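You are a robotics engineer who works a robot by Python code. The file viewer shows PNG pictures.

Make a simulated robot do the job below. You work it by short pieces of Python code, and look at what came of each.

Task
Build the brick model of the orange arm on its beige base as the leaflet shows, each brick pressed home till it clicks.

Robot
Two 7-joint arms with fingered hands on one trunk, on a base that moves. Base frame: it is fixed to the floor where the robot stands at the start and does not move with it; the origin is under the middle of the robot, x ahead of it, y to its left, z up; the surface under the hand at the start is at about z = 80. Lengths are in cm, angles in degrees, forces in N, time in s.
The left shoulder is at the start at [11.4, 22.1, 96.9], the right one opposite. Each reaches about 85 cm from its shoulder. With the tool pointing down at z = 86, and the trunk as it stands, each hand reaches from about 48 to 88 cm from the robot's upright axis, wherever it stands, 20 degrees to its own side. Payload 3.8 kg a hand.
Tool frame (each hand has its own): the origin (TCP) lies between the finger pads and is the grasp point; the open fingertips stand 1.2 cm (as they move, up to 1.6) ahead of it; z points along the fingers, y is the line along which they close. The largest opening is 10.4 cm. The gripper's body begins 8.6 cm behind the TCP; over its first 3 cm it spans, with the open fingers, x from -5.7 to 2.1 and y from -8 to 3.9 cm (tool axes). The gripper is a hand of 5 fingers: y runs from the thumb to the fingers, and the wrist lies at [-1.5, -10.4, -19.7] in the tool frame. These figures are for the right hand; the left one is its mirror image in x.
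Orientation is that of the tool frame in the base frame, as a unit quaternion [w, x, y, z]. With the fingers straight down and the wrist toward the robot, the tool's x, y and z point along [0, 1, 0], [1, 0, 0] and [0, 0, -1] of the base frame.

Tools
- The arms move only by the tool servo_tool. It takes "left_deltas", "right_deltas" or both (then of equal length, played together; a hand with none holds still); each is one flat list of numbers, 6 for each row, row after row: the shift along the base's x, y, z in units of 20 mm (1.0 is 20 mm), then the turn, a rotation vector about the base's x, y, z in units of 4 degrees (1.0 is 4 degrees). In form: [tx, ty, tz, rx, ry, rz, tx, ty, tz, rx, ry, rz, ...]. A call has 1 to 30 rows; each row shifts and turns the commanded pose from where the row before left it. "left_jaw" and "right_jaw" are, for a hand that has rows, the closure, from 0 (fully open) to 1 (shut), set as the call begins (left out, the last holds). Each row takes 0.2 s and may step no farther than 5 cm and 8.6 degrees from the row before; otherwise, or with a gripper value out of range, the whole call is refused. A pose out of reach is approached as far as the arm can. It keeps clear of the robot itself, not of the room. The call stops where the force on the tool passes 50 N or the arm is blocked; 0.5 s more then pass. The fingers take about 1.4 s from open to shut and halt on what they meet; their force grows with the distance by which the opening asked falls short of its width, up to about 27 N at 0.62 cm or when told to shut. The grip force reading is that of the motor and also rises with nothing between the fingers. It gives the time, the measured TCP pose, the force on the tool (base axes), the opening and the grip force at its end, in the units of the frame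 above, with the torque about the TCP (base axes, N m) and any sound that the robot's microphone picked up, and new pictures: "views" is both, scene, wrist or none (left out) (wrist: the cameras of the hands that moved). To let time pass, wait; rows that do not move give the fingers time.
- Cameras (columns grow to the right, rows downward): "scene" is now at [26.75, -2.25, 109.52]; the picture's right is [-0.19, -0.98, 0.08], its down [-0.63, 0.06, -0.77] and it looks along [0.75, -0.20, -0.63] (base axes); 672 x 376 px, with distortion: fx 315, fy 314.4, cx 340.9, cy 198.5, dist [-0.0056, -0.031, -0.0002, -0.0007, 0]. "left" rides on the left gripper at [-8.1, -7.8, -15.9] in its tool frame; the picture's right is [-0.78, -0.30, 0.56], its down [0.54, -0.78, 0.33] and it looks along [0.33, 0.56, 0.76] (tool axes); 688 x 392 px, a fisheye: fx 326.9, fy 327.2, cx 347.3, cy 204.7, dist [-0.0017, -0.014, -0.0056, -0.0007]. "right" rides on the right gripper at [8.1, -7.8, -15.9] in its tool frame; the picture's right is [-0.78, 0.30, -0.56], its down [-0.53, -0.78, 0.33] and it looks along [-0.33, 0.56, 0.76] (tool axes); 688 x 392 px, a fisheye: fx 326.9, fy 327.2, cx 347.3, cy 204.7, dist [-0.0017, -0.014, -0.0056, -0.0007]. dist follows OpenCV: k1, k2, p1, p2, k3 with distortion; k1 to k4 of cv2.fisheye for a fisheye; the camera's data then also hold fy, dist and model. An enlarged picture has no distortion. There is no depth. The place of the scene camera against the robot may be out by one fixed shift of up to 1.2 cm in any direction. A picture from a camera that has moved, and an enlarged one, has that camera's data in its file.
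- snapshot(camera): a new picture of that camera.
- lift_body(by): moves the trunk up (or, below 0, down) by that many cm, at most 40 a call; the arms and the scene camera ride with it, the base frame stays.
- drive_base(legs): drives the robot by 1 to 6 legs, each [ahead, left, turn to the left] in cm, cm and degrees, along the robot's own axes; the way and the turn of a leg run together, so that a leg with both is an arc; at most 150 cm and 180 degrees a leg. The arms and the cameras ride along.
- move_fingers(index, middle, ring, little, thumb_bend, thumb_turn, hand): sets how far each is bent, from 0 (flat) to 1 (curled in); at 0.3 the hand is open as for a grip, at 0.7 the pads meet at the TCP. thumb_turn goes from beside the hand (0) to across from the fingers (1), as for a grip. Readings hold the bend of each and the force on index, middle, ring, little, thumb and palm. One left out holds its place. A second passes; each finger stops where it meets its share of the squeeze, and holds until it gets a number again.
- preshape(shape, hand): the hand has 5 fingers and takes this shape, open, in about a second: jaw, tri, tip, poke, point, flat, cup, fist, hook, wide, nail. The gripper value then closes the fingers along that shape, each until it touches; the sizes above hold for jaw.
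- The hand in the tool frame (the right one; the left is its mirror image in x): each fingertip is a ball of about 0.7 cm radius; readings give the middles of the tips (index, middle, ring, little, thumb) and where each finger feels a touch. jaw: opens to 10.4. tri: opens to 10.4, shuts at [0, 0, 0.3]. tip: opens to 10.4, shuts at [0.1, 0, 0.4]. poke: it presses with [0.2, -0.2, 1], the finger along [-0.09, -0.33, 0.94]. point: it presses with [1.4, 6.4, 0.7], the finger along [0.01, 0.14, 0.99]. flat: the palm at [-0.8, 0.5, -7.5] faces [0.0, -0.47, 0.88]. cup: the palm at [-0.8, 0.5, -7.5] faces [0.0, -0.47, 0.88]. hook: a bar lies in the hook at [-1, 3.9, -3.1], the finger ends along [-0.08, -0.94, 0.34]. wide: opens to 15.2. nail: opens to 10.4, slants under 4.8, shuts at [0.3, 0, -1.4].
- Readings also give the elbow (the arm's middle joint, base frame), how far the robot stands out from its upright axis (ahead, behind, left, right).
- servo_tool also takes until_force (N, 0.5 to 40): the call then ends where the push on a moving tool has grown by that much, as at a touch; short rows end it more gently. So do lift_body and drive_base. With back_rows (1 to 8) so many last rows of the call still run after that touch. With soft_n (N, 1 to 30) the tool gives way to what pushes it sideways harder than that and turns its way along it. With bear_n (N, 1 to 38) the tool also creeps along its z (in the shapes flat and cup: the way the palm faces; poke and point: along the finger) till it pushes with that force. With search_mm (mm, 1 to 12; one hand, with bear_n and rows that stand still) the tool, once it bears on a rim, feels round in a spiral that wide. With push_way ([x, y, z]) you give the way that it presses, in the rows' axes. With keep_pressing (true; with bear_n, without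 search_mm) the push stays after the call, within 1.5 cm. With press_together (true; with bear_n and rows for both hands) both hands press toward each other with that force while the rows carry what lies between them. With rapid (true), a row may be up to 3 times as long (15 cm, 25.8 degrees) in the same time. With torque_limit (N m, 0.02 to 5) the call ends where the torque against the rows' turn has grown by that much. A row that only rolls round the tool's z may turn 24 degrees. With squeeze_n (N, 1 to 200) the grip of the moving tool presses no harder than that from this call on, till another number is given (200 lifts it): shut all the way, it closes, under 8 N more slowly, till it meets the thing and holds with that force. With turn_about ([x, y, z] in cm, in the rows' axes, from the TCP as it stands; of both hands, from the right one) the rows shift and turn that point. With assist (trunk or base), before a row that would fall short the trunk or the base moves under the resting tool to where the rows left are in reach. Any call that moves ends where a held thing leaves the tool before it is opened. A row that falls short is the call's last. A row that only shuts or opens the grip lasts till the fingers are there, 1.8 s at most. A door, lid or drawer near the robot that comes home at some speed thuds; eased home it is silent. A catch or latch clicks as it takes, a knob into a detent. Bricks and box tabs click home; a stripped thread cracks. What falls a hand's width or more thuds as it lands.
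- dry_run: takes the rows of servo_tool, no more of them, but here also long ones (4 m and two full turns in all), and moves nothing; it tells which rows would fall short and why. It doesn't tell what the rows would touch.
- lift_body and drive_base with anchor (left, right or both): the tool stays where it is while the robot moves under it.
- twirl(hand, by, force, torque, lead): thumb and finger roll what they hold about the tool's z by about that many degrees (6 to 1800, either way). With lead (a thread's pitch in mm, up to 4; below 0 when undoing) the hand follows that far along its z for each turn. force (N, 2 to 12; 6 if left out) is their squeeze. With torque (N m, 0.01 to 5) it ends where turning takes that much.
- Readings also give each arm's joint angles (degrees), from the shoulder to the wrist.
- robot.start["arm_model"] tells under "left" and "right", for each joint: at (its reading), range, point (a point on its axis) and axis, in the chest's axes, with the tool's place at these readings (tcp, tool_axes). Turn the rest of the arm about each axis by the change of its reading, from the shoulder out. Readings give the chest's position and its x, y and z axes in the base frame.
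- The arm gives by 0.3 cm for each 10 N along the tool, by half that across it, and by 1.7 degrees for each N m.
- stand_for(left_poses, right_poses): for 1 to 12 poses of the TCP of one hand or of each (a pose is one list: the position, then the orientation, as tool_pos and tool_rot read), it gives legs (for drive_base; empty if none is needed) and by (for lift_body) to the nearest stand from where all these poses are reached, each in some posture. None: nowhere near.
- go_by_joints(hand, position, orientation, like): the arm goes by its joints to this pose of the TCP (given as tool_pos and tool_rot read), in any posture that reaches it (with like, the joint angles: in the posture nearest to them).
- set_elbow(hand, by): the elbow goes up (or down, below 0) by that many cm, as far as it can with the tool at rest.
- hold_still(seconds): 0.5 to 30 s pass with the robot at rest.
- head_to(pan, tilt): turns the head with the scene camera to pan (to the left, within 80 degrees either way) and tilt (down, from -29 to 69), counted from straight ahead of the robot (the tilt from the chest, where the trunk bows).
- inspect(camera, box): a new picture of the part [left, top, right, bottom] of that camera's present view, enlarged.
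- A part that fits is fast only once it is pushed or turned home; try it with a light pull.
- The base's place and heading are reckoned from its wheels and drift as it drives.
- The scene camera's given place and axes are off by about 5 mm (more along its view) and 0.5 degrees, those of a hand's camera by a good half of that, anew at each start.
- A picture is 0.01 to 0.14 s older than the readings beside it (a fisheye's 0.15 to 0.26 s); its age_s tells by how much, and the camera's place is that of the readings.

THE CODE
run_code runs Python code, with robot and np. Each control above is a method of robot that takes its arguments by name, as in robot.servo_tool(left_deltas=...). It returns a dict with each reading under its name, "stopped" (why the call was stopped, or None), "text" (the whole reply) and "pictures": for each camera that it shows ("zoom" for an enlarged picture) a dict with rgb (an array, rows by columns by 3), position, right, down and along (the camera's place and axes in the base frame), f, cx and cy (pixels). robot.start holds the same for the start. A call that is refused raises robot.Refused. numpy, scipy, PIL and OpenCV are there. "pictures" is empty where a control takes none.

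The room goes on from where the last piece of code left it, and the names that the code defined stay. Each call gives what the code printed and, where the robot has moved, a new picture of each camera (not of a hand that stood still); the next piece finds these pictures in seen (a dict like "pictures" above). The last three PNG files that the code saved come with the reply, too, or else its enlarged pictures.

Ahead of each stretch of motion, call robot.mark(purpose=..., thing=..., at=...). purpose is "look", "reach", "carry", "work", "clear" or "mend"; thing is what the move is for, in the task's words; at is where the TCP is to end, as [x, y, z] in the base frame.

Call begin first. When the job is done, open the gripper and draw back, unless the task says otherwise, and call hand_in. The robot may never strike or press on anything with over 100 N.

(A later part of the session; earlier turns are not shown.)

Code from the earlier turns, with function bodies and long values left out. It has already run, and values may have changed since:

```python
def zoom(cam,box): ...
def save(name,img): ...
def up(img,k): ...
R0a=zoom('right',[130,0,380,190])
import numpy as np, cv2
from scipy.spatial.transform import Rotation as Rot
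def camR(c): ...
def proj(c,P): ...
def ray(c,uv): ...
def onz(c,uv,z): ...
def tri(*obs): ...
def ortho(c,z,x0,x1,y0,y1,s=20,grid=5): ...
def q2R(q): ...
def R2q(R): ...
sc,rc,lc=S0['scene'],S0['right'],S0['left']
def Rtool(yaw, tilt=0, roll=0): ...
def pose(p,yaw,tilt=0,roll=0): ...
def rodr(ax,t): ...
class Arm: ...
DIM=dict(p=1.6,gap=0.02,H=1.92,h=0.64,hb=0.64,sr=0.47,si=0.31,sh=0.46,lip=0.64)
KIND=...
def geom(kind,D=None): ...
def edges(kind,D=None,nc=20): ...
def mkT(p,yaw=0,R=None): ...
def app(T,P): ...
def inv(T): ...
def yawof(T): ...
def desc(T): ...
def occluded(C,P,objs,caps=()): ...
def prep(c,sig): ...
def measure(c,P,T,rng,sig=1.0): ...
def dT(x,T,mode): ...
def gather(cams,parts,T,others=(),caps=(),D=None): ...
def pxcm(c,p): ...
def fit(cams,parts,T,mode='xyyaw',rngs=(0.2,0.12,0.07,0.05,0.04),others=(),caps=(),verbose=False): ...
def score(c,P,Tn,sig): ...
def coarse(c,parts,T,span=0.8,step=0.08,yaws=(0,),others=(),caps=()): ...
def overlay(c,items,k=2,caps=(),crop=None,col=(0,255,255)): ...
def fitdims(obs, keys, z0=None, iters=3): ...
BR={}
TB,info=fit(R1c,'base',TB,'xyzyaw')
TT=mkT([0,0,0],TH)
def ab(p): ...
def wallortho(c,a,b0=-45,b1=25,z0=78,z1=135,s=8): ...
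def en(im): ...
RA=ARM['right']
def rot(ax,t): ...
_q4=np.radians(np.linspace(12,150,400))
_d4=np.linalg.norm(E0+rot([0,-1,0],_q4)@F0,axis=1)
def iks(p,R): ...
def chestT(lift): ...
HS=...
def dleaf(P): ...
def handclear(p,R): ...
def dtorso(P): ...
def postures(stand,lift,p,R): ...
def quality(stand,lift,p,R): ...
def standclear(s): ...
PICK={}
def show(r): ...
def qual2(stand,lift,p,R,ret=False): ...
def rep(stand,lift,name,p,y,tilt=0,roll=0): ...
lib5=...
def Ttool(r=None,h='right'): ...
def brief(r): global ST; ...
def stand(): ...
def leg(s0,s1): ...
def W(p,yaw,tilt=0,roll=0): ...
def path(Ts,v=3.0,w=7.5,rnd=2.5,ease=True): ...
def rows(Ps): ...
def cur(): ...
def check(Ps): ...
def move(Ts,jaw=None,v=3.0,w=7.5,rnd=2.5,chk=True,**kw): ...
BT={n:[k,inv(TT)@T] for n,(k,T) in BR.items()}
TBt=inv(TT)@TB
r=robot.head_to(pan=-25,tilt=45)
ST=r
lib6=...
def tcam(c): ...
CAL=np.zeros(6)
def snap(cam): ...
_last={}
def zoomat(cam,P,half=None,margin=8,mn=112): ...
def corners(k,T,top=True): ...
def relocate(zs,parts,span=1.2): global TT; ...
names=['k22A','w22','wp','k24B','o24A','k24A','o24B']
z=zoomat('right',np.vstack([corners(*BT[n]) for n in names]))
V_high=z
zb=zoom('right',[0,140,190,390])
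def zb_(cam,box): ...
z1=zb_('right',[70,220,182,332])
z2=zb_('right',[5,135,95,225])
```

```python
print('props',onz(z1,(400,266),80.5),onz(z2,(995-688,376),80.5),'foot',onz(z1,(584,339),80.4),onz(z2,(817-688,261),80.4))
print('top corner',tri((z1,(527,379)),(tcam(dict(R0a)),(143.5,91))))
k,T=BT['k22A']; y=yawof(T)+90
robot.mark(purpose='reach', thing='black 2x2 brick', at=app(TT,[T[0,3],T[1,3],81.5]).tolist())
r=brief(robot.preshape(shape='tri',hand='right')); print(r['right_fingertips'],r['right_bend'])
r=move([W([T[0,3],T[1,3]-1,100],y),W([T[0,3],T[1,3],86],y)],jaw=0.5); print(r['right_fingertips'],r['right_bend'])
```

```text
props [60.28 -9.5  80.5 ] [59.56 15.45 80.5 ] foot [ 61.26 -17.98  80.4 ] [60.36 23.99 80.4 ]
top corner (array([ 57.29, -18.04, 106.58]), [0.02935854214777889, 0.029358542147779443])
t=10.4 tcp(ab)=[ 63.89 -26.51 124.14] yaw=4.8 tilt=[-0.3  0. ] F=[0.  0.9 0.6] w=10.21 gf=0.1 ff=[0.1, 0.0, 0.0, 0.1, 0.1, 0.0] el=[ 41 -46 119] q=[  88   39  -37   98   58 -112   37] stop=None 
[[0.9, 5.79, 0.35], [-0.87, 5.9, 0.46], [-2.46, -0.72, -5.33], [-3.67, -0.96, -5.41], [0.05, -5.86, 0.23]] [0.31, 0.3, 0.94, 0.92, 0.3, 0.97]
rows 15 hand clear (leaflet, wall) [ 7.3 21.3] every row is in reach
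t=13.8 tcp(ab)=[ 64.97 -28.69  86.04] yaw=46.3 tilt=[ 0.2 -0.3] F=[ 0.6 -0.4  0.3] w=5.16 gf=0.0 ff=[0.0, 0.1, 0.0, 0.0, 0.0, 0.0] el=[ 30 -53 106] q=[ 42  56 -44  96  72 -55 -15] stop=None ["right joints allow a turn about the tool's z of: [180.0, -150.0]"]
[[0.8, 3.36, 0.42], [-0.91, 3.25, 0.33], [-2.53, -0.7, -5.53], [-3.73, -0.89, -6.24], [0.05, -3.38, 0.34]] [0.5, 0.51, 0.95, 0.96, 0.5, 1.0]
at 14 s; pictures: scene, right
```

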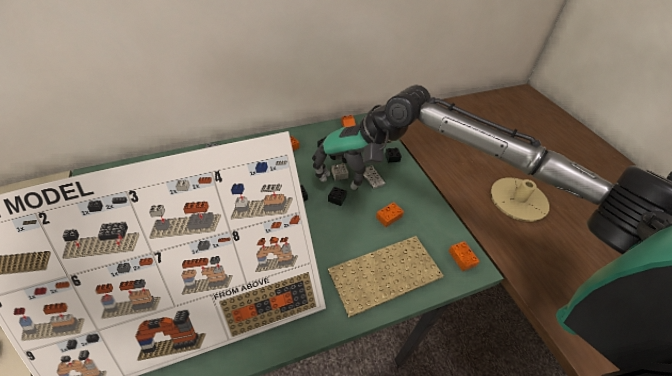

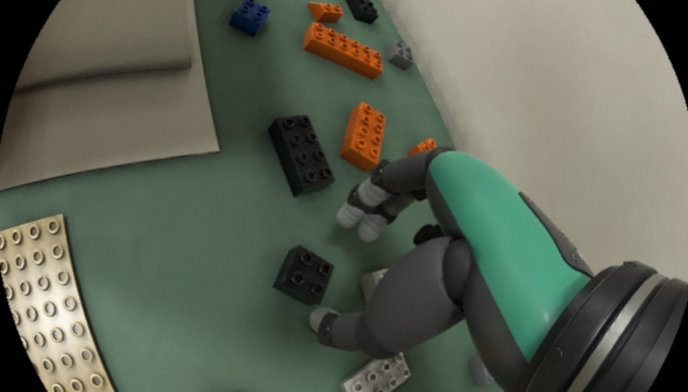

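```python
k,T=BT['k22A']
z=zoomat('right',corners(k,T),margin=25); c=tcam(z)
T2,s=coarse(c,k,T,span=0.6,step=0.06,yaws=(-2,0,2)); T2,info=fit(c,k,T2,'xyzyaw'); print(desc(T2),info,'map',desc(T))
im=overlay(c,[(k,T2)],k=1)
Tt=cur()
zf=zoomat('right',app(Tt,np.array(ST['right_fingertips'])[[0,1,4]]),margin=25); cf=tcam(zf); im2=cf['rgb'].copy()
for p in app(Tt,np.array(ST['right_fingertips'])[[0,1,4]]):
    u=proj(cf,p); cv2.circle(im2,tuple(int(v) for v in u),int(0.7*pxcm(cf,p)),(0,255,255),1,cv2.LINE_AA)
save('a.png',np.hstack([im,im2]))
zs=zb_('scene',[295,80,455,210]); ims=up(zs['rgb'],2).copy()
u=proj(zs,c['position']+[0,0,-1.8]); cv2.circle(ims,tuple(int(2*v) for v in u),5,(0,255,255),1)
save('b.png',ims)
CV=[z]
zp=zoomat('right',app(TBt,[[-9,4,0],[-9,-2,0],[0,4,0],[0,-2,0]])); CV.append(zp)
T3,s=coarse(tcam(zp),'base',TBt,span=0.6,step=0.06); T3,info=fit(tcam(zp),'base',T3,'6'); print(desc(T3),info,desc(TBt))
```

```text
p=[65.028 -28.654 79.692] yaw=-44.41 pitch=0.00 roll=0.00 {'n': 343, 'inl': 0.61, 'rms': 0.55, 'sd': array([0.01, 0.  , 0.02, 0.08])} map p=[64.828 -28.717 80.150] yaw=-43.96 pitch=0.00 roll=0.00
p=[44.796 -30.785 79.857] yaw=-86.96 pitch=0.04 roll=0.25 {'n': 2273, 'inl': 0.73, 'rms': 0.49, 'sd': array([0.  , 0.  , 0.  , 0.03, 0.07, 0.01])} p=[44.722 -30.892 80.236] yaw=-86.78 pitch=0.00 roll=0.00
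at 14 s; pictures: a.png, b.png
```

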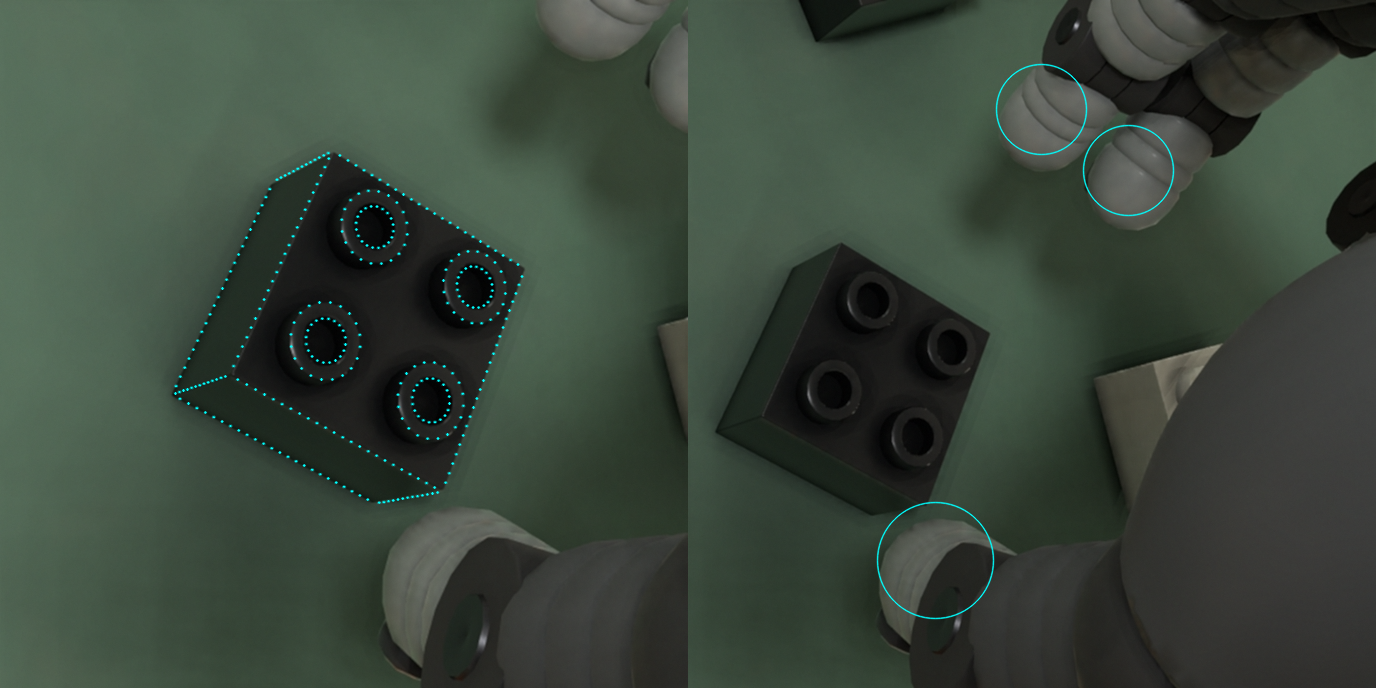

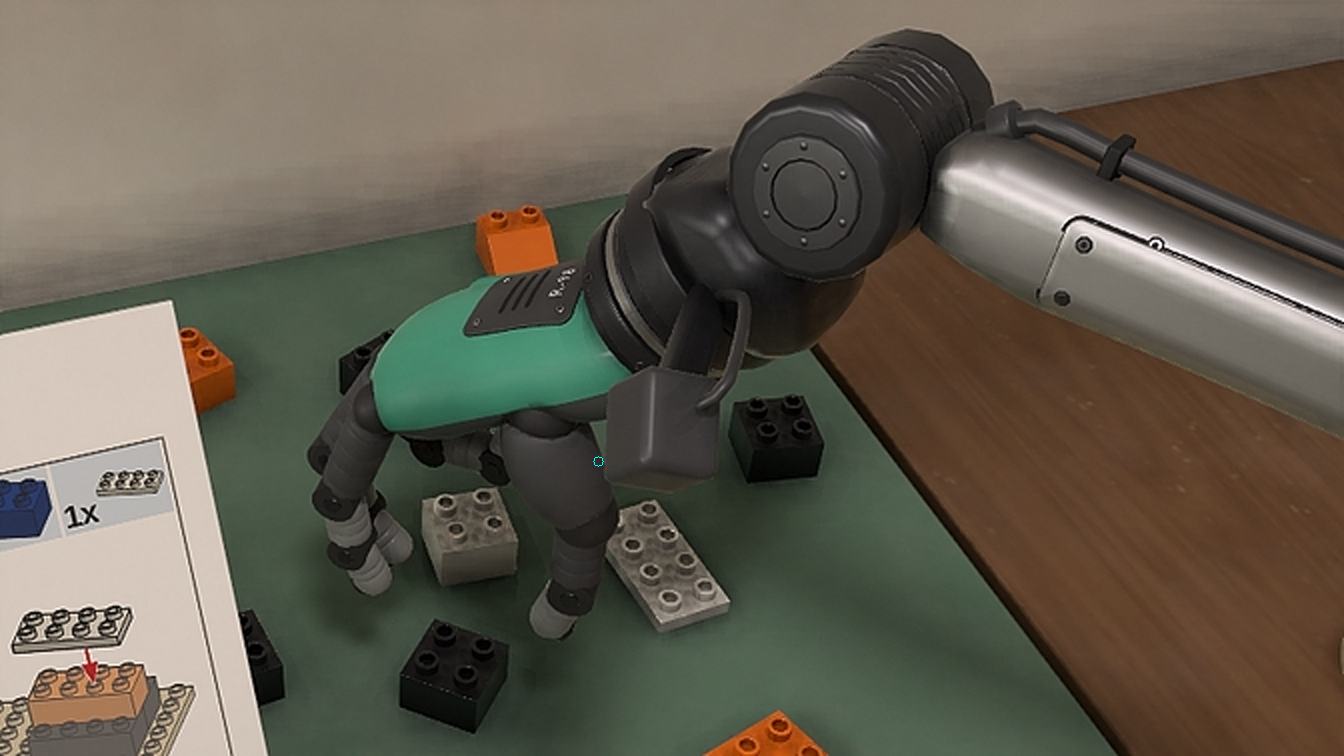

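```python
HS[14]=[8.7,-8.8,-17.2,2.8]
y=yawof(T2)+90; R=Rtool(y); p=np.array([64.9,-28.68,81.7])+R@[0.12,0.12,0]
r=move([mkT(p,R=R)],v=1.5,rnd=1.0,chk=False,until_force=6,views='none')
r=brief(robot.servo_tool(right_deltas=[0]*6,right_jaw=1.0)); print(r['right_fingertips'],r['right_bend'])
print([l for l in r['text'].split('\n') if 'touch' in l])
```

```text
t=16.1 tcp(ab)=[ 64.72 -28.49  81.76] yaw=45.8 tilt=[-0.3 -0.1] F=[-0.5  0.5  0. ] w=5.16 gf=0.0 ff=[0.0, 0.0, 0.0, 0.0, 0.0, 0.1] el=[ 30 -52 105] q=[ 39  53 -45  93  70 -50 -17] stop=None ["right joints allow a turn about the tool's z of: [190.0, -110.0]"]
t=18.0 tcp(ab)=[ 64.73 -28.51  81.79] yaw=45.7 tilt=[-0.3 -0.1] F=[ 0.2  0.8 -0.1] w=2.38 gf=26.7 ff=[12.9, 12.2, 0.1, 0.0, 25.0, 0.0] el=[ 30 -52 105] q=[ 39  53 -45  93  70 -50 -17] stop=None ["right joints allow a turn about the tool's z of: [190.0, -110.0]"]
[[0.95, 2.0, 0.35], [-0.85, 2.0, 0.38], [-2.46, -0.7, -6.06], [-3.55, -0.74, -6.57], [0.01, -2.09, 0.29]] [0.6, 0.6, 0.98, 0.99, 0.59, 1.0]
['right_touch: [[0.89, 1.47, 0.4], [-0.89, 1.58, 0.3], -, -, [0.07, -1.63, 0.33]]']
at 18 s; pictures: scene, right
```

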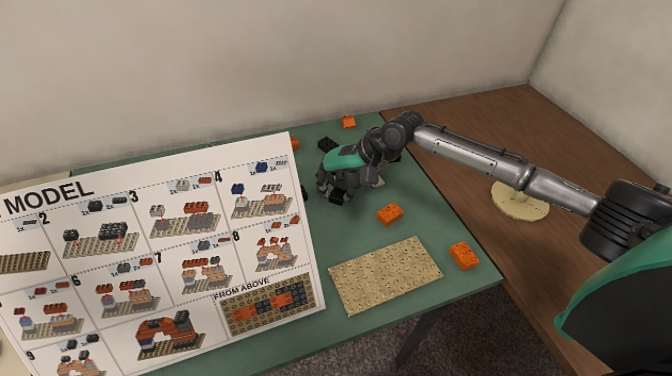

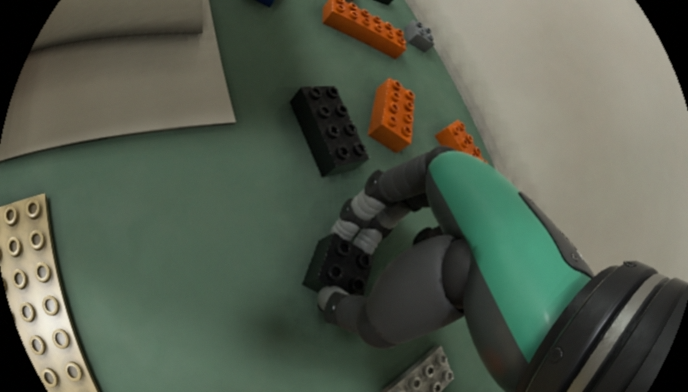

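```python
lib7=r'''
def handcaps(r=None):
    r=r or ST; ft=np.array(r['right_fingertips']); Tt=inv(TT)@Ttool(r); C=[]
    def chain(pts,rs):
        for (a,b,ra,rb) in zip(pts[:-1],pts[1:],rs[:-1],rs[1:]):
            for t in np.linspace(0,1,5): C.append((app(Tt,np.array(a)+(np.array(b)-a)*t),ra+(rb-ra)*t))
    for i in (0,1):
        chain([ft[i],ft[i]+[0.1,0.9,-2.0],[ft[i][0]+0.2,ft[i][1]*0.6+2.9,-4.5],[ft[i][0],2.6,-8]],[0.72,0.85,0.95,1.1])
    chain([ft[4],ft[4]+[0.1,-1.2,-1.6],[0.1,ft[4][1]*0.6-2.6,-4.0],[-0.3,-3.6,-7.5]],[0.78,0.95,1.35,2.2])
    return C
def inhand(k,T0,show=None,rngs=(0.25,0.15,0.1,0.06,0.04),search=True):
    z=zoomat('right',corners(k,T0),margin=12); c=tcam(z); caps=handcaps(); c['caps']=caps
    T=T0
    if search: T,s=coarse(c,k,T0,span=0.4,step=0.06,yaws=(-3,-1.5,0,1.5,3),caps=caps)
    T,info=fit(c,k,T,'xyyaw',rngs=rngs[:2]); T,info=fit(c,k,T,'6',rngs=rngs[1:])
    return T,info,c
def tilt_of(T): return np.round(Rot.from_matrix(T[:3,:3]@mkT([0,0,0],yawof(T))[:3,:3].T).as_rotvec(degrees=True)[:2],2)
'''
open('lib7.py','w').write(lib7); exec(lib7)
Tg,info,c=inhand('2x2',T2); print(desc(Tg),info); print('in tool',desc(inv(cur())@Tg))
im=overlay(c,[('2x2',Tg)],k=1,caps=c['caps'])
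zs=zoomat('scene',corners('2x2',Tg)+[0,0.7,-1.8]); 
save('a.png',np.hstack([im,np.vstack([zs['rgb'],np.zeros((310,672,3))])]))
CV.append(zoomat('right',app(TBt,[[-9,4,0],[-9,1,0],[0,4,0],[0,1,0]])))
```

```text
p=[64.805 -28.927 80.192] yaw=-43.94 pitch=-0.14 roll=-1.24 {'n': 262, 'inl': 0.54, 'rms': 0.57, 'sd': array([0.02, 0.01, 0.02, 0.17, 0.17, 0.11])}
in tool p=[-0.347 -0.251 1.598] yaw=179.64 pitch=0.09 roll=178.51
at 18 s; pictures: a.png
```

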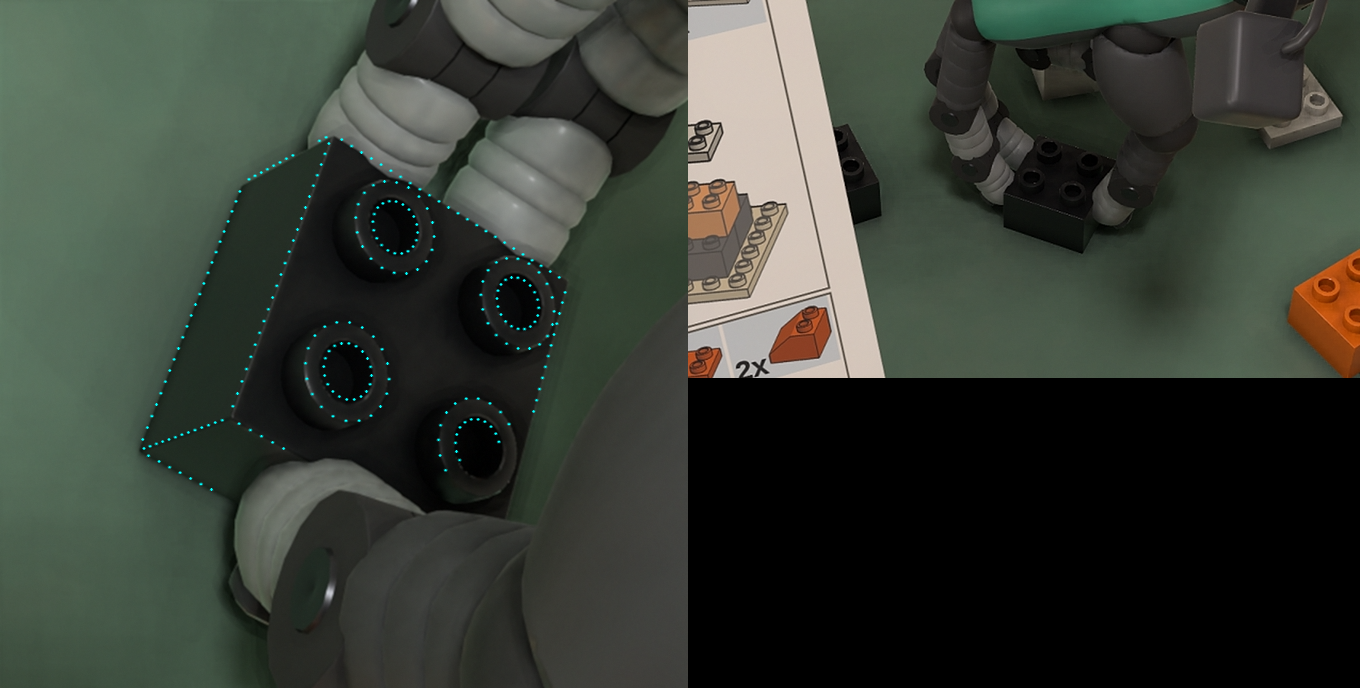

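```python
lib8=r'''
def sym(k,T,yaw):
    """the same brick, its frame turned by its symmetry to lie nearest to yaw"""
    st=90 if k in('2x2','p2x2') else 360 if k=='slope' else 180
    n=round((yaw-yawof(T))/st); return T@mkT([0,0,0],n*st)
def slot(u0,v0,k,z,rot=0):
    n,m,_=KIND[k]
    if rot in(90,-90): n,m=m,n
    return mkT([(u0+n/2-6)*1.6,(v0+m/2-3)*1.6,DIM['hb']+z],rot)
def toolfor(k,Tslot,G,yaw):
    """tool pose that puts the held brick (G in the tool frame) on Tslot, with the hand's heading nearest to yaw"""
    st=90 if k in('2x2','p2x2') else 360 if k=='slope' else 180; best=None
    for a in range(0,360,st):
        T=Tslot@mkT([0,0,0],a)@inv(G); y=np.degrees(np.arctan2(T[1,1],T[0,1])); d=abs((y-yaw+180)%360-180)
        if best is None or d<best[0]: best=(d,T)
    return best[1]
def upz(T,dz):
    T=T.copy(); T[2,3]+=dz; return T
def atz(T,z):
    T=T.copy(); T[2,3]=z; return T
'''
open('lib8.py','w').write(lib8); exec(lib8)
Tg0,info=fit(c,'2x2',mkT([Tg[0,3],Tg[1,3],79.9],yawof(Tg)),'xyyaw',rngs=(0.25,0.15,0.1,0.06)); print(desc(Tg0),info)
G=inv(cur())@Tg0; print(desc(G))
Tgt=toolfor('2x2',TBt@slot(1,2,'2x2',0),G,3); print(desc(Tgt))
robot.mark(purpose='carry', thing='black 2x2 brick', at=app(TT,Tgt[:3,3]).tolist())
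r=move([atz(cur(),87),atz(Tgt,87),upz(Tgt,1.8)])
```

```text
p=[65.052 -28.895 79.900] yaw=-43.41 pitch=0.00 roll=0.00 {'n': 246, 'inl': 0.32, 'rms': 0.53, 'sd': array([0.  , 0.  , 0.12])}
p=[-0.500 -0.056 1.890] yaw=179.11 pitch=-0.06 roll=179.75
p=[44.390 -23.999 82.657] yaw=92.33 pitch=0.05 roll=179.75
rows 12 hand clear (leaflet, wall) [ 3.4 21.4] right hand would fall short: row 10 (row 10: joint 4 at its end (1 is at the shoulder); short by 1.5 cm and 3.0 degrees; the last pose is in reach with the trunk moved by 5.0 cm; with assist the robot looks for a place from which the rows are in reach)
Traceback (most recent call last):
  File "code29", line 28, in <module>
    r=move([atz(cur(),87),atz(Tgt,87),upz(Tgt,1.8)])
RuntimeError: not in reach
at 18 s; pictures: scene
```

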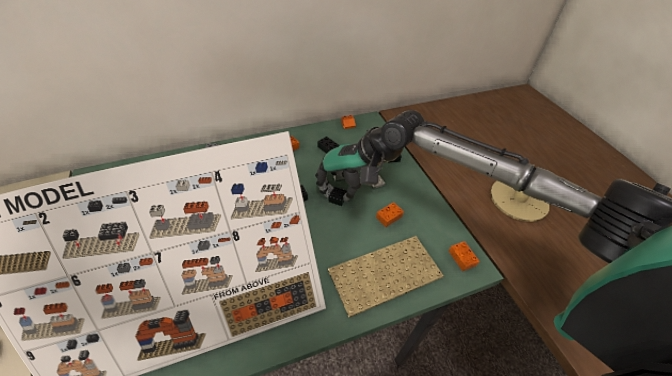

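```python
def chest_t(r=None):
    r=r or ST; M=np.array(r['chest axes']).T; U,_,V=np.linalg.svd(M); return inv(TT)@mkT(r['chest position'],R=U@V)
def simulate(C,q,Ps,gain=0,qrest=None,wts=None,sub=2):
    Ci=inv(C); q=np.array(q,float); out=[]
    for T in Ps:
        Tc=Ci@T
        if gain:
            pp,RR,P,A=RA.fk(q); J=np.r_[np.cross(A,pp-P).T,20*A.T]; N=np.eye(7)-np.linalg.pinv(J)@J
            q=np.clip(q+gain*N@(qrest-q),RA.rng[:,0],RA.rng[:,1])
        q,e=RA.ik(Tc[:3,3],Tc[:3,:3],q); out.append(np.r_[q,e])
    return np.array(out)
C=chest_t()
Tb=BT['k22A'][1]
Ps=path([W([63.89,-26.51,124.14],4.8),W([Tb[0,3],Tb[1,3]-1,100],46),W([Tb[0,3],Tb[1,3],86],46)])+[cur()]
q_s=[87.9,39.3,-37.0,98.2,57.9,-112.3,36.6]
print('actual',ST['right_joint angles'])
mid=RA.rng.mean(1)
for g,qr,nm in ((0,None,'pinv'),(0.05,RA.q0,'start'),(0.5,RA.q0,'start'),(0.05,mid,'mid'),(0.5,mid,'mid'),(0.5,np.array(q_s),'prev')):
    print(nm,g,np.round(simulate(C,q_s,Ps,g,qr)[-1],1))
# the lift
Ps=[inv(chestT(l))@mkT([52.3,-21.1,104.26+l],R=Rtool(0)) for l in np.linspace(0,20,21)]
print('lift',np.round(simulate(np.eye(4),RA.q0,Ps)[-1],1),q_s)
print(np.round(np.interp(np.radians([30,60,90,120,135,144]),_q4,_d4),1))
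```

```text
actual [38.7, 53.2, -45.2, 92.8, 70.1, -50.5, -17.2]
pinv 0 [ 33.2  49.6 -36.9  93.   66.5 -54.5 -19.2   0. ]
start 0.05 [ 41.9  55.2 -50.4  93.   71.9 -48.  -16.1   0. ]
start 0.5 [ 53.1  59.  -65.9  93.   77.  -41.8 -13.6   0. ]
mid 0.05 [ 30.1  46.5 -31.4  93.   63.9 -57.5 -20.9   0. ]
mid 0.5 [ 29.7  46.1 -30.8  93.   63.6 -57.9 -21.1   0. ]
prev 0.5 [ 35.1  51.1 -40.1  93.   67.9 -52.8 -18.4   0. ]
lift [  98.4   47.1  -52.8   98.6   69.1 -103.6   41.6    0. ] [87.9, 39.3, -37.0, 98.2, 57.9, -112.3, 36.6]
[61.4 56.7 48.1 36.3 29.4 25. ]
at 18 s; pictures: none, as the robot has not moved
```

```python
print(ST['chest position'],ST['trunk travel left (down, up)'])
def ikw(p,R,q,w,n=30):
    q=np.array(q,float)
    for it in range(n):
        pp,RR,P,A=RA.fk(q); e=np.r_[p-pp,20*Rot.from_matrix(R@RR.T).as_rotvec()]
        if np.linalg.norm(e)<0.02: break
        J=np.r_[np.cross(A,pp-P).T,20*A.T]/w
        for k in range(3):
            dq=np.degrees(J.T@np.linalg.solve(J@J.T+0.5*np.eye(6),e))/w
            lim=((q<=RA.rng[:,0]+1e-6)&(dq<0))|((q>=RA.rng[:,1]-1e-6)&(dq>0))
            if not lim.any(): break
            J[:,lim]=0
        dq*=min(1,25/np.abs(dq).max()); q=np.clip(q+dq,RA.rng[:,0],RA.rng[:,1])
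    return q,np.linalg.norm(e)
def simw(C,q,Ps,w):
    Ci=inv(C)
    for T in Ps:
        Tc=Ci@T; q,e=ikw(Tc[:3,3],Tc[:3,:3],q,w)
    return q
def swivel(q,C):
    P=app(C,RA.fk(q)[2]); s,e,w=P[1],P[3],P[5]; u=(w-s)/np.linalg.norm(w-s); d=np.array([0,0,-1.]); d=d-u*(d@u); d/=np.linalg.norm(d); v=e-s; v=v-u*(v@u)
    return np.degrees(np.arctan2(np.cross(d,v)@u,d@v))
Pd=path([W([63.89,-26.51,124.14],4.8),W([Tb[0,3],Tb[1,3]-1,100],46),W([Tb[0,3],Tb[1,3],86],46)])+[cur()]
for w in ([1]*7,[3,3,2,2,1,1,1],[2,2,1,1,.5,.5,.5],[1,1,3,1,1,1,1],[1,3,1,1,1,1,1],[1,1,1,1,3,3,3]):
    w=np.array(w,float); print(w,np.round(simw(C,q_s,Pd,w)),np.round(simw(np.eye(4),RA.q0,Ps,w)))
print(swivel(RA.q0,chestT(0)),swivel(q_s,chestT(20)),swivel([42,56,-44,96,72,-55,-15],C),swivel(ST['right_joint angles'],C))
print(swivel(RA.q0,np.eye(4)),swivel(q_s,np.eye(4)))
```

```text
[12.02, -6.88, 120.19] [-27.4, 18.2]
[1. 1. 1. 1. 1. 1. 1.] [ 33.  50. -37.  93.  66. -55. -19.] [  98.   47.  -53.   99.   69. -104.   42.]
[3. 3. 2. 2. 1. 1. 1.] [ 50.  58. -61.  93.  76. -44. -14.] [ 103.   49.  -59.   99.   73. -100.   43.]
[2.  2.  1.  1.  0.5 0.5 0.5] [ 55.  59. -69.  93.  78. -41. -13.] [106.  50. -63.  99.  75. -99.  43.]
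[1. 1. 3. 1. 1. 1. 1.] [ 33.  50. -37.  93.  67. -54. -19.] [  93.   44.  -45.   99.   64. -108.   40.]
[1. 3. 1. 1. 1. 1. 1.] [ 27.  43. -26.  93.  61. -61. -23.] [ 100.   48.  -55.   99.   70. -102.   42.]
[1. 1. 1. 1. 3. 3. 3.] [ 24.  36. -17.  93.  56. -67. -27.] [  97.   46.  -51.   99.   68. -105.   41.]
-60.38479124062968 -51.27130619506475 -69.67983103402209 -69.32365723398796
-59.40531305274989 -51.15452309225079
at 18 s; pictures: none, as the robot has not moved
```

```python
G=inv(cur())@Tg; Tgt=toolfor('2x2',TBt@slot(1,2,'2x2',0),mkT(G[:3,3],R=np.diag([-1,1,-1.])),3)
print(standclear((10,-19,3)))
robot.mark(purpose='carry', thing='black 2x2 brick', at=app(TT,Tgt[:3,3]).tolist())
r=move([atz(cur(),86.5)],views='none')
r=brief(robot.drive_base(legs=[leg(stand(),(10,-19,3))])); print(stand())
r=move([atz(Tgt,86),upz(Tgt,2.0)])
```

```text
(7.786046224732644, 9.336078151786843, 13.18044074830344)
rows 4 hand clear (leaflet, wall) [ 7.5 21.4] every row is in reach
t=19.3 tcp(ab)=[ 64.77 -28.54  86.38] yaw=45.6 tilt=[0.  0.5] F=[0.2 1.1 0.2] w=2.30 gf=27.8 ff=[12.7, 12.3, 0.0, 0.1, 24.9, 0.1] el=[ 30 -53 106] q=[ 41  56 -43  97  72 -56 -14] stop=None ["right joints allow a turn about the tool's z of: [180.0, -150.0]"]
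t=21.2 tcp(ab)=[ 63.7  -39.44  86.48] yaw=43.8 tilt=[-0.   0.4] F=[ 0.4 -0.3 -0.9] w=2.36 gf=27.2 ff=[13.4, 11.8, 0.0, 0.0, 25.3, 0.0] el=[ 28 -63 107] q=[ 41  56 -43  97  72 -56 -14] stop=None 
[  9.59 -18.88   3.21]
rows 11 hand clear (leaflet, wall) [ 3.5 22.4] every row is in reach
t=23.7 tcp(ab)=[ 44.58 -24.15  84.36] yaw=3.2 tilt=[ 0.1 -0.1] F=[-0.2 -0.6 -0.7] w=2.36 gf=27.1 ff=[13.5, 11.7, 0.0, 0.0, 25.3, 0.1] el=[ 24 -57  97] q=[ 22  39 -58 135   2 -92  65] stop=None ["right joints allow a turn about the tool's z of: [30.0, -260.0]"]
at 24 s; pictures: scene, right, left
```

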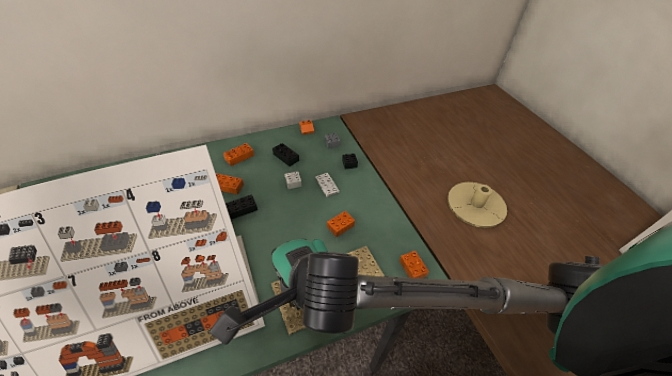

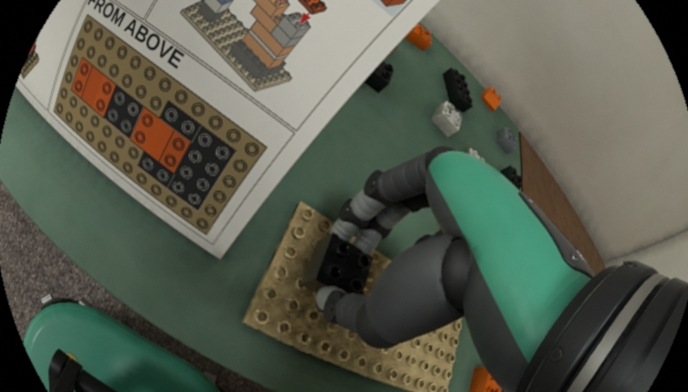

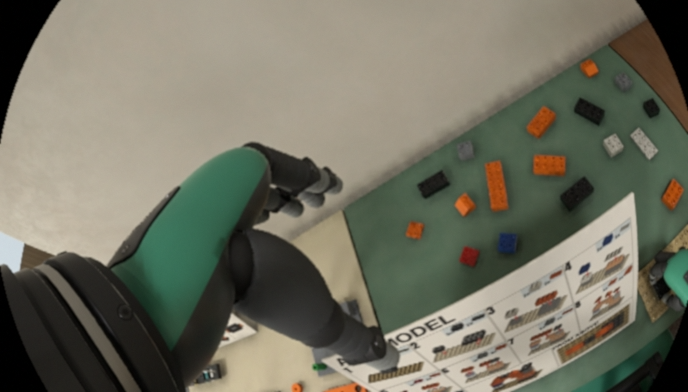

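```python
def bodycaps():
    Tt=cur(); return handcaps()+[(app(Tt,p),r) for p,r in (((-1.5,-4.5,-11.8),4.2),((-1.5,-7.1,-15.3),4.2),((0,-1,-9),2.6),((0,1.5,-8.5),2.2),((-3,0,-8),2.8),((-2.5,-0.7,-6),1.2),((-0.5,-3.8,-6),2.3))]
Th=cur()@G
zp=zoomat('right',app(TBt,[[-9.6,4.8,0],[-9.6,-4.8,0],[3,-4.8,0],[-4,4.8,0]])); cp=tcam(zp); cp['caps']=bodycaps()
T3,s=coarse(cp,'base',TBt,span=0.6,step=0.06,yaws=(-1,0,1),others=[('2x2',Th)]); T3,info=fit(cp,'base',T3,'6',others=[('2x2',Th)]); print(s,desc(T3),info)
Th,info,c=inhand('2x2',Th); print(desc(Th),info); print('in tool',desc(inv(cur())@Th)); print('on plate',desc(inv(T3)@Th))
save('a.png',np.hstack([overlay(cp,[('base',T3),('2x2',Th)],k=1),overlay(c,[('base',T3),('2x2',Th)],k=1)]))
print(ST['right_fingertips'])
```

```text
0.40897124057040246 p=[44.693 -30.776 79.889] yaw=-87.09 pitch=-0.57 roll=0.00 {'n': 1182, 'inl': 0.76, 'rms': 0.45, 'sd': array([0.  , 0.  , 0.  , 0.04, 0.04, 0.01])}
p=[44.382 -24.289 82.730] yaw=-87.05 pitch=0.12 roll=-1.20 {'n': 271, 'inl': 0.49, 'rms': 0.52, 'sd': array([0.01, 0.01, 0.02, 0.14, 0.17, 0.11])}
in tool p=[-0.130 -0.201 1.631] yaw=-179.73 pitch=-0.18 roll=178.89
on plate p=[-6.465 0.019 2.904] yaw=0.04 pitch=0.68 roll=-1.21
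[[0.92, 1.83, 0.42], [-0.77, 2.04, 0.3], [-2.53, -0.5, -6.55], [-3.63, -0.47, -6.99], [0.02, -2.0, 0.3]]
at 24 s; pictures: a.png
```

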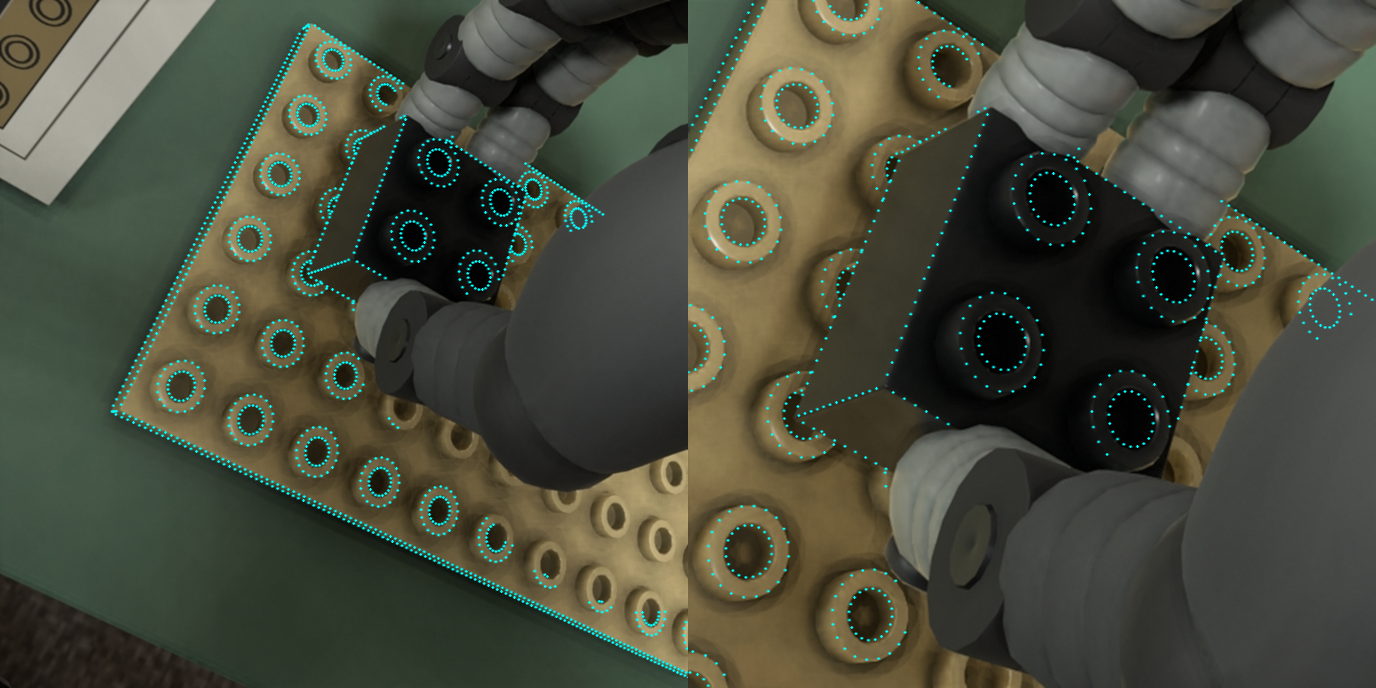

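```python
CV.append(zp); T3a=T3
Tsl=T3@slot(1,2,'2x2',0); d=Tsl[:3,3]-Th[:3,3]; print(d)
robot.mark(purpose='work', thing='black 2x2 brick', at=app(TT,cur()[:3,3]+d).tolist())
T=cur(); T[:3,3]+=d+[0,0,0.75]
r=move([T],v=1.2,rnd=0.8,chk=False,until_force=4,views='none')
zp=zoomat('right',app(TBt,[[-9.6,4.8,0],[-9.6,-4.8,0],[3,-4.8,0],[-4,4.8,0]])); cp=tcam(zp); cp['caps']=bodycaps(); CV.append(zp)
Th=cur()@inv(mkT([44.58,-24.15,84.36],R=Rtool(3.2)))@Th
T3,info=fit(cp,'base',T3,'6',others=[('2x2',Th)]); print(desc(T3),info)
Th,info,c=inhand('2x2',Th); print('in tool',desc(inv(cur())@Th)); print('on plate',desc(inv(T3)@Th))
```

```text
[-0.01 -0.09 -2.37]
t=24.9 tcp(ab)=[ 44.73 -24.33  82.77] yaw=3.4 tilt=[ 0.  -0.2] F=[ 0.3 -0.9  0.5] w=2.35 gf=27.1 ff=[13.5, 11.8, 0.1, 0.0, 25.8, 0.0] el=[ 24 -57  97] q=[ 22  40 -59 134   1 -90  66] stop=None ["right joints allow a turn about the tool's z of: [60.0, -260.0]"]
p=[44.623 -30.761 79.964] yaw=-86.87 pitch=-0.10 roll=-0.01 {'n': 1082, 'inl': 0.8, 'rms': 0.46, 'sd': array([0.  , 0.  , 0.  , 0.04, 0.04, 0.01])}
in tool p=[0.033 -0.480 1.557] yaw=-179.71 pitch=-0.32 roll=178.58
on plate p=[-6.436 -0.020 1.261] yaw=-0.04 pitch=0.26 roll=-1.44
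at 25 s; pictures: scene, right, 074_zoom.png, 075_zoom.png
```

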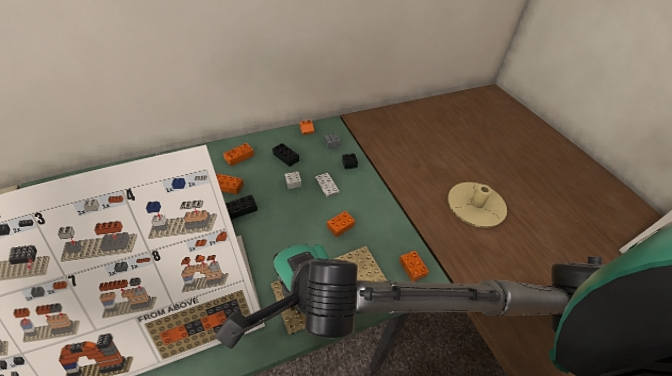

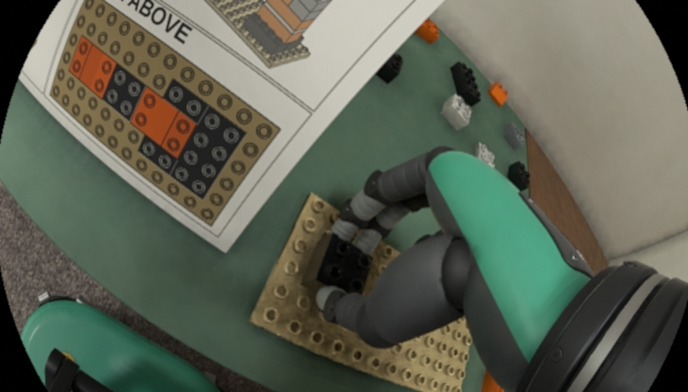

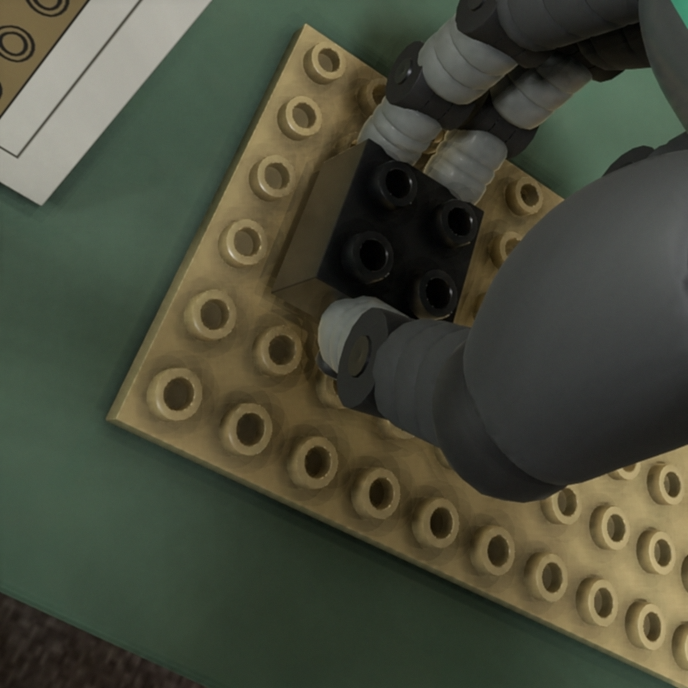

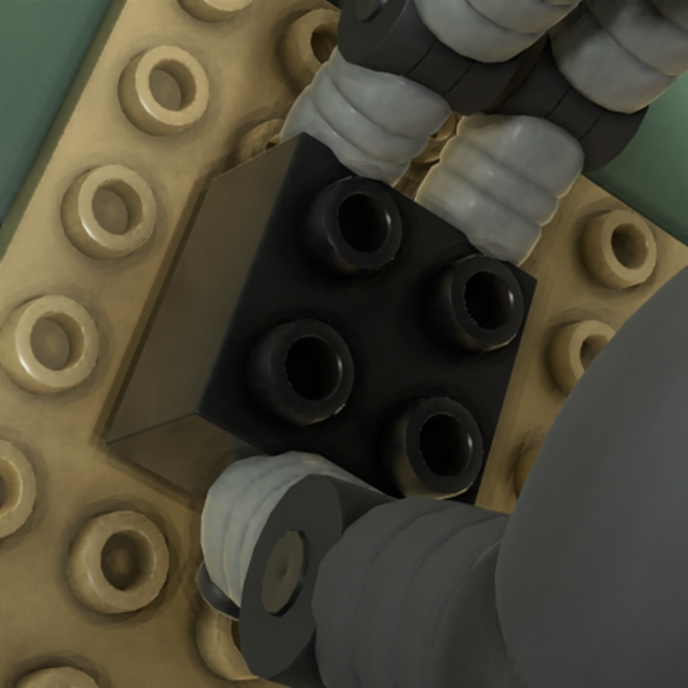

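```python
for z in [V_high]+CV:
    Tc=mkT(z['position'],R=camR(z).T); X=inv(z['tool'])@Tc
    print(np.round(X[:3,3],2),np.round(Rot.from_matrix(X[:3,:3]).as_euler('xyz',degrees=True),2))
r=robot.servo_tool(right_deltas=[0]*12,bear_n=25,search_mm=3); brief(r)
```

```text
[  8.04  -7.66 -16.  ] [ 23.46  33.81 158.95]
[  8.18  -7.84 -15.79] [ 23.58  33.83 159.31]
[  8.18  -7.84 -15.79] [ 23.58  33.83 159.31]
[  7.97  -7.82 -15.78] [ 23.53  33.87 159.13]
[  8.12  -7.76 -15.8 ] [ 23.55  33.88 159.04]
[  8.24  -7.98 -15.89] [ 23.45  33.71 158.96]
t=41.8 tcp(ab)=[ 44.7  -24.05  82.49] yaw=3.5 tilt=[-0.1 -0.1] F=[-0.4 -0.8  6.9] w=2.36 gf=26.9 ff=[13.7, 12.2, 0.1, 0.0, 27.2, 0.1] el=[ 23 -57  97] q=[ 21  39 -58 133   0 -89  66] stop=None ["right joints allow a turn about the tool's z of: [60.0, -260.0]", 'the right tool went since the first touch: [0.07, 0.14, -0.27]']
at 42 s; pictures: scene, right
```

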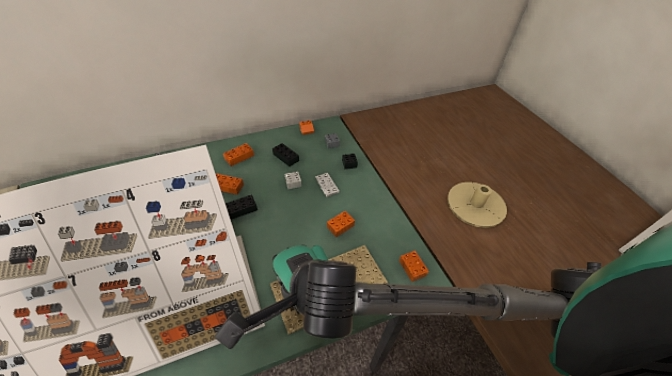

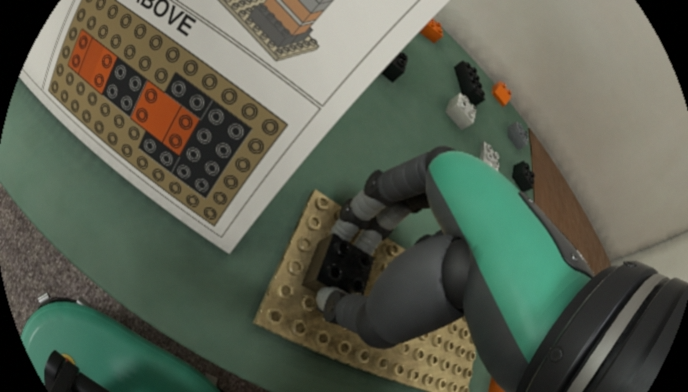

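```python
MOUNT=mkT([8.1,-7.8,-15.9],R=camR(dict(right=np.array([-0.78,0.30,-0.56]),down=np.array([-0.53,-0.78,0.33]),along=np.array([-0.33,0.56,0.76]))).T)
Xs=[inv(z['tool'])@mkT(z['position'],R=camR(z).T) for z in [V_high]+CV[1:]]+[inv(Ttool(robot.start))@mkT(rc['position'],R=camR(rc).T)]
MOUNT[:3,:3]=Rot.from_matrix([X[:3,:3] for X in Xs]).mean().as_matrix(); print(MOUNT)
def toolcam(z): return mkT(z['position'],R=camR(z).T)@inv(MOUNT)
zp=zoomat('right',app(TBt,[[-9.6,4.8,0],[-9.6,-4.8,0],[3,-4.8,0],[-4,4.8,0]])); cp=tcam(zp); cp['caps']=bodycaps()
Tn=inv(TT)@toolcam(zp); To=inv(TT)@toolcam(CV[-1]); print(desc(To),'\n',desc(Tn)); print(desc(inv(To)@Th))
Th=Tn@inv(To)@Th
T3,s=coarse(cp,'base',T3,span=0.6,step=0.06,yaws=(-2,-1,0,1,2),others=[('2x2',Th)]);T3,info=fit(cp,'base',T3,'6',others=[('2x2',Th)]); print(desc(T3),info)
Th,info,c=inhand('2x2',Th); print('in tool',desc(inv(Tn)@Th)); print('on plate',desc(inv(T3)@Th))
save('a.png',np.hstack([cp['rgb'],overlay(c,[('base',T3),('2x2',Th)],k=1)]))
```

```text
[[ -0.78  -0.54  -0.33   8.1 ]
 [  0.3   -0.78   0.56  -7.8 ]
 [ -0.56   0.33   0.76 -15.9 ]
 [  0.     0.     0.     1.  ]]
p=[44.523 -24.184 82.735] yaw=93.43 pitch=0.09 roll=-179.87 
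 p=[44.705 -24.034 82.449] yaw=93.45 pitch=0.06 roll=179.99
p=[-0.131 -0.276 1.522] yaw=-179.66 pitch=-0.25 roll=178.69
p=[44.823 -30.612 80.384] yaw=-86.35 pitch=-0.28 roll=0.09 {'n': 919, 'inl': 0.79, 'rms': 0.47, 'sd': array([0.  , 0.  , 0.01, 0.05, 0.05, 0.02])}
in tool p=[-0.181 -0.293 1.453] yaw=-179.85 pitch=0.73 roll=178.84
on plate p=[-6.388 0.009 0.644] yaw=-0.36 pitch=-0.50 roll=-1.25
at 42 s; pictures: a.png
```

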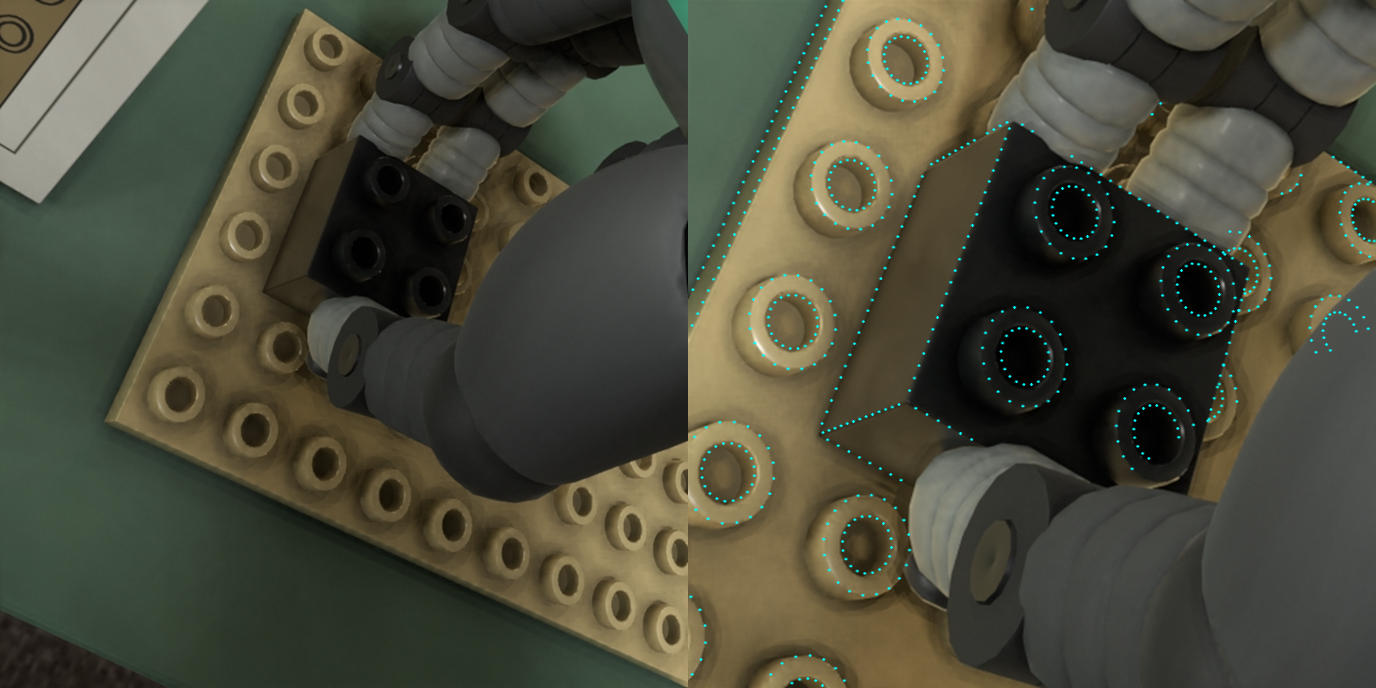

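```python
for z in (CV[-2],CV[-1],zp):
    c_=tcam(z); im=c_['rgb']; g_=cv2.cvtColor(im,cv2.COLOR_RGB2GRAY); u=proj(c_,[42.24,-18.26,80.38])
    pt=cv2.cornerSubPix(g_,np.array([[u]],np.float32),(14,14),(-1,-1),(3,50,0.01))[0,0]
    print(u,pt,onz(c_,pt,80.3),c_['position'],z['f'])
    T,info=fit(c_,'base',T3a if z is not zp else T3,'xyzyaw',caps=[]); print('   ',desc(T),info['inl'])
s_=snap('right'); print(tcam(s_)['position'])
zs=zoomat('scene',corners('base',TBt)+[0,0.7,-1.8]); save('a.png',up(zs['rgb'],1.5))
```

```text
[ 56.79 196.37] [ 48.26 205.24] [ 42.03 -18.23  80.3 ] [ 36.4  -16.46 100.16] 965.5
    p=[44.693 -30.777 79.886] yaw=-87.09 pitch=-0.57 roll=0.00 0.5
[ 50.91 193.35] [ 40.82 205.73] [ 41.97 -18.24  80.3 ] [ 36.29 -16.54  98.64] 934.5
    p=[44.629 -30.792 79.943] yaw=-86.96 pitch=-0.57 roll=0.00 0.43
[ 42.77 198.39] [ 38.83 203.61] [ 42.14 -18.26  80.3 ] [ 36.43 -16.4   98.34] 944.7
    p=[44.822 -30.612 80.387] yaw=-86.35 pitch=-0.28 roll=0.09 0.46
[ 36.43 -16.4   98.34]
at 42 s; pictures: a.png
```

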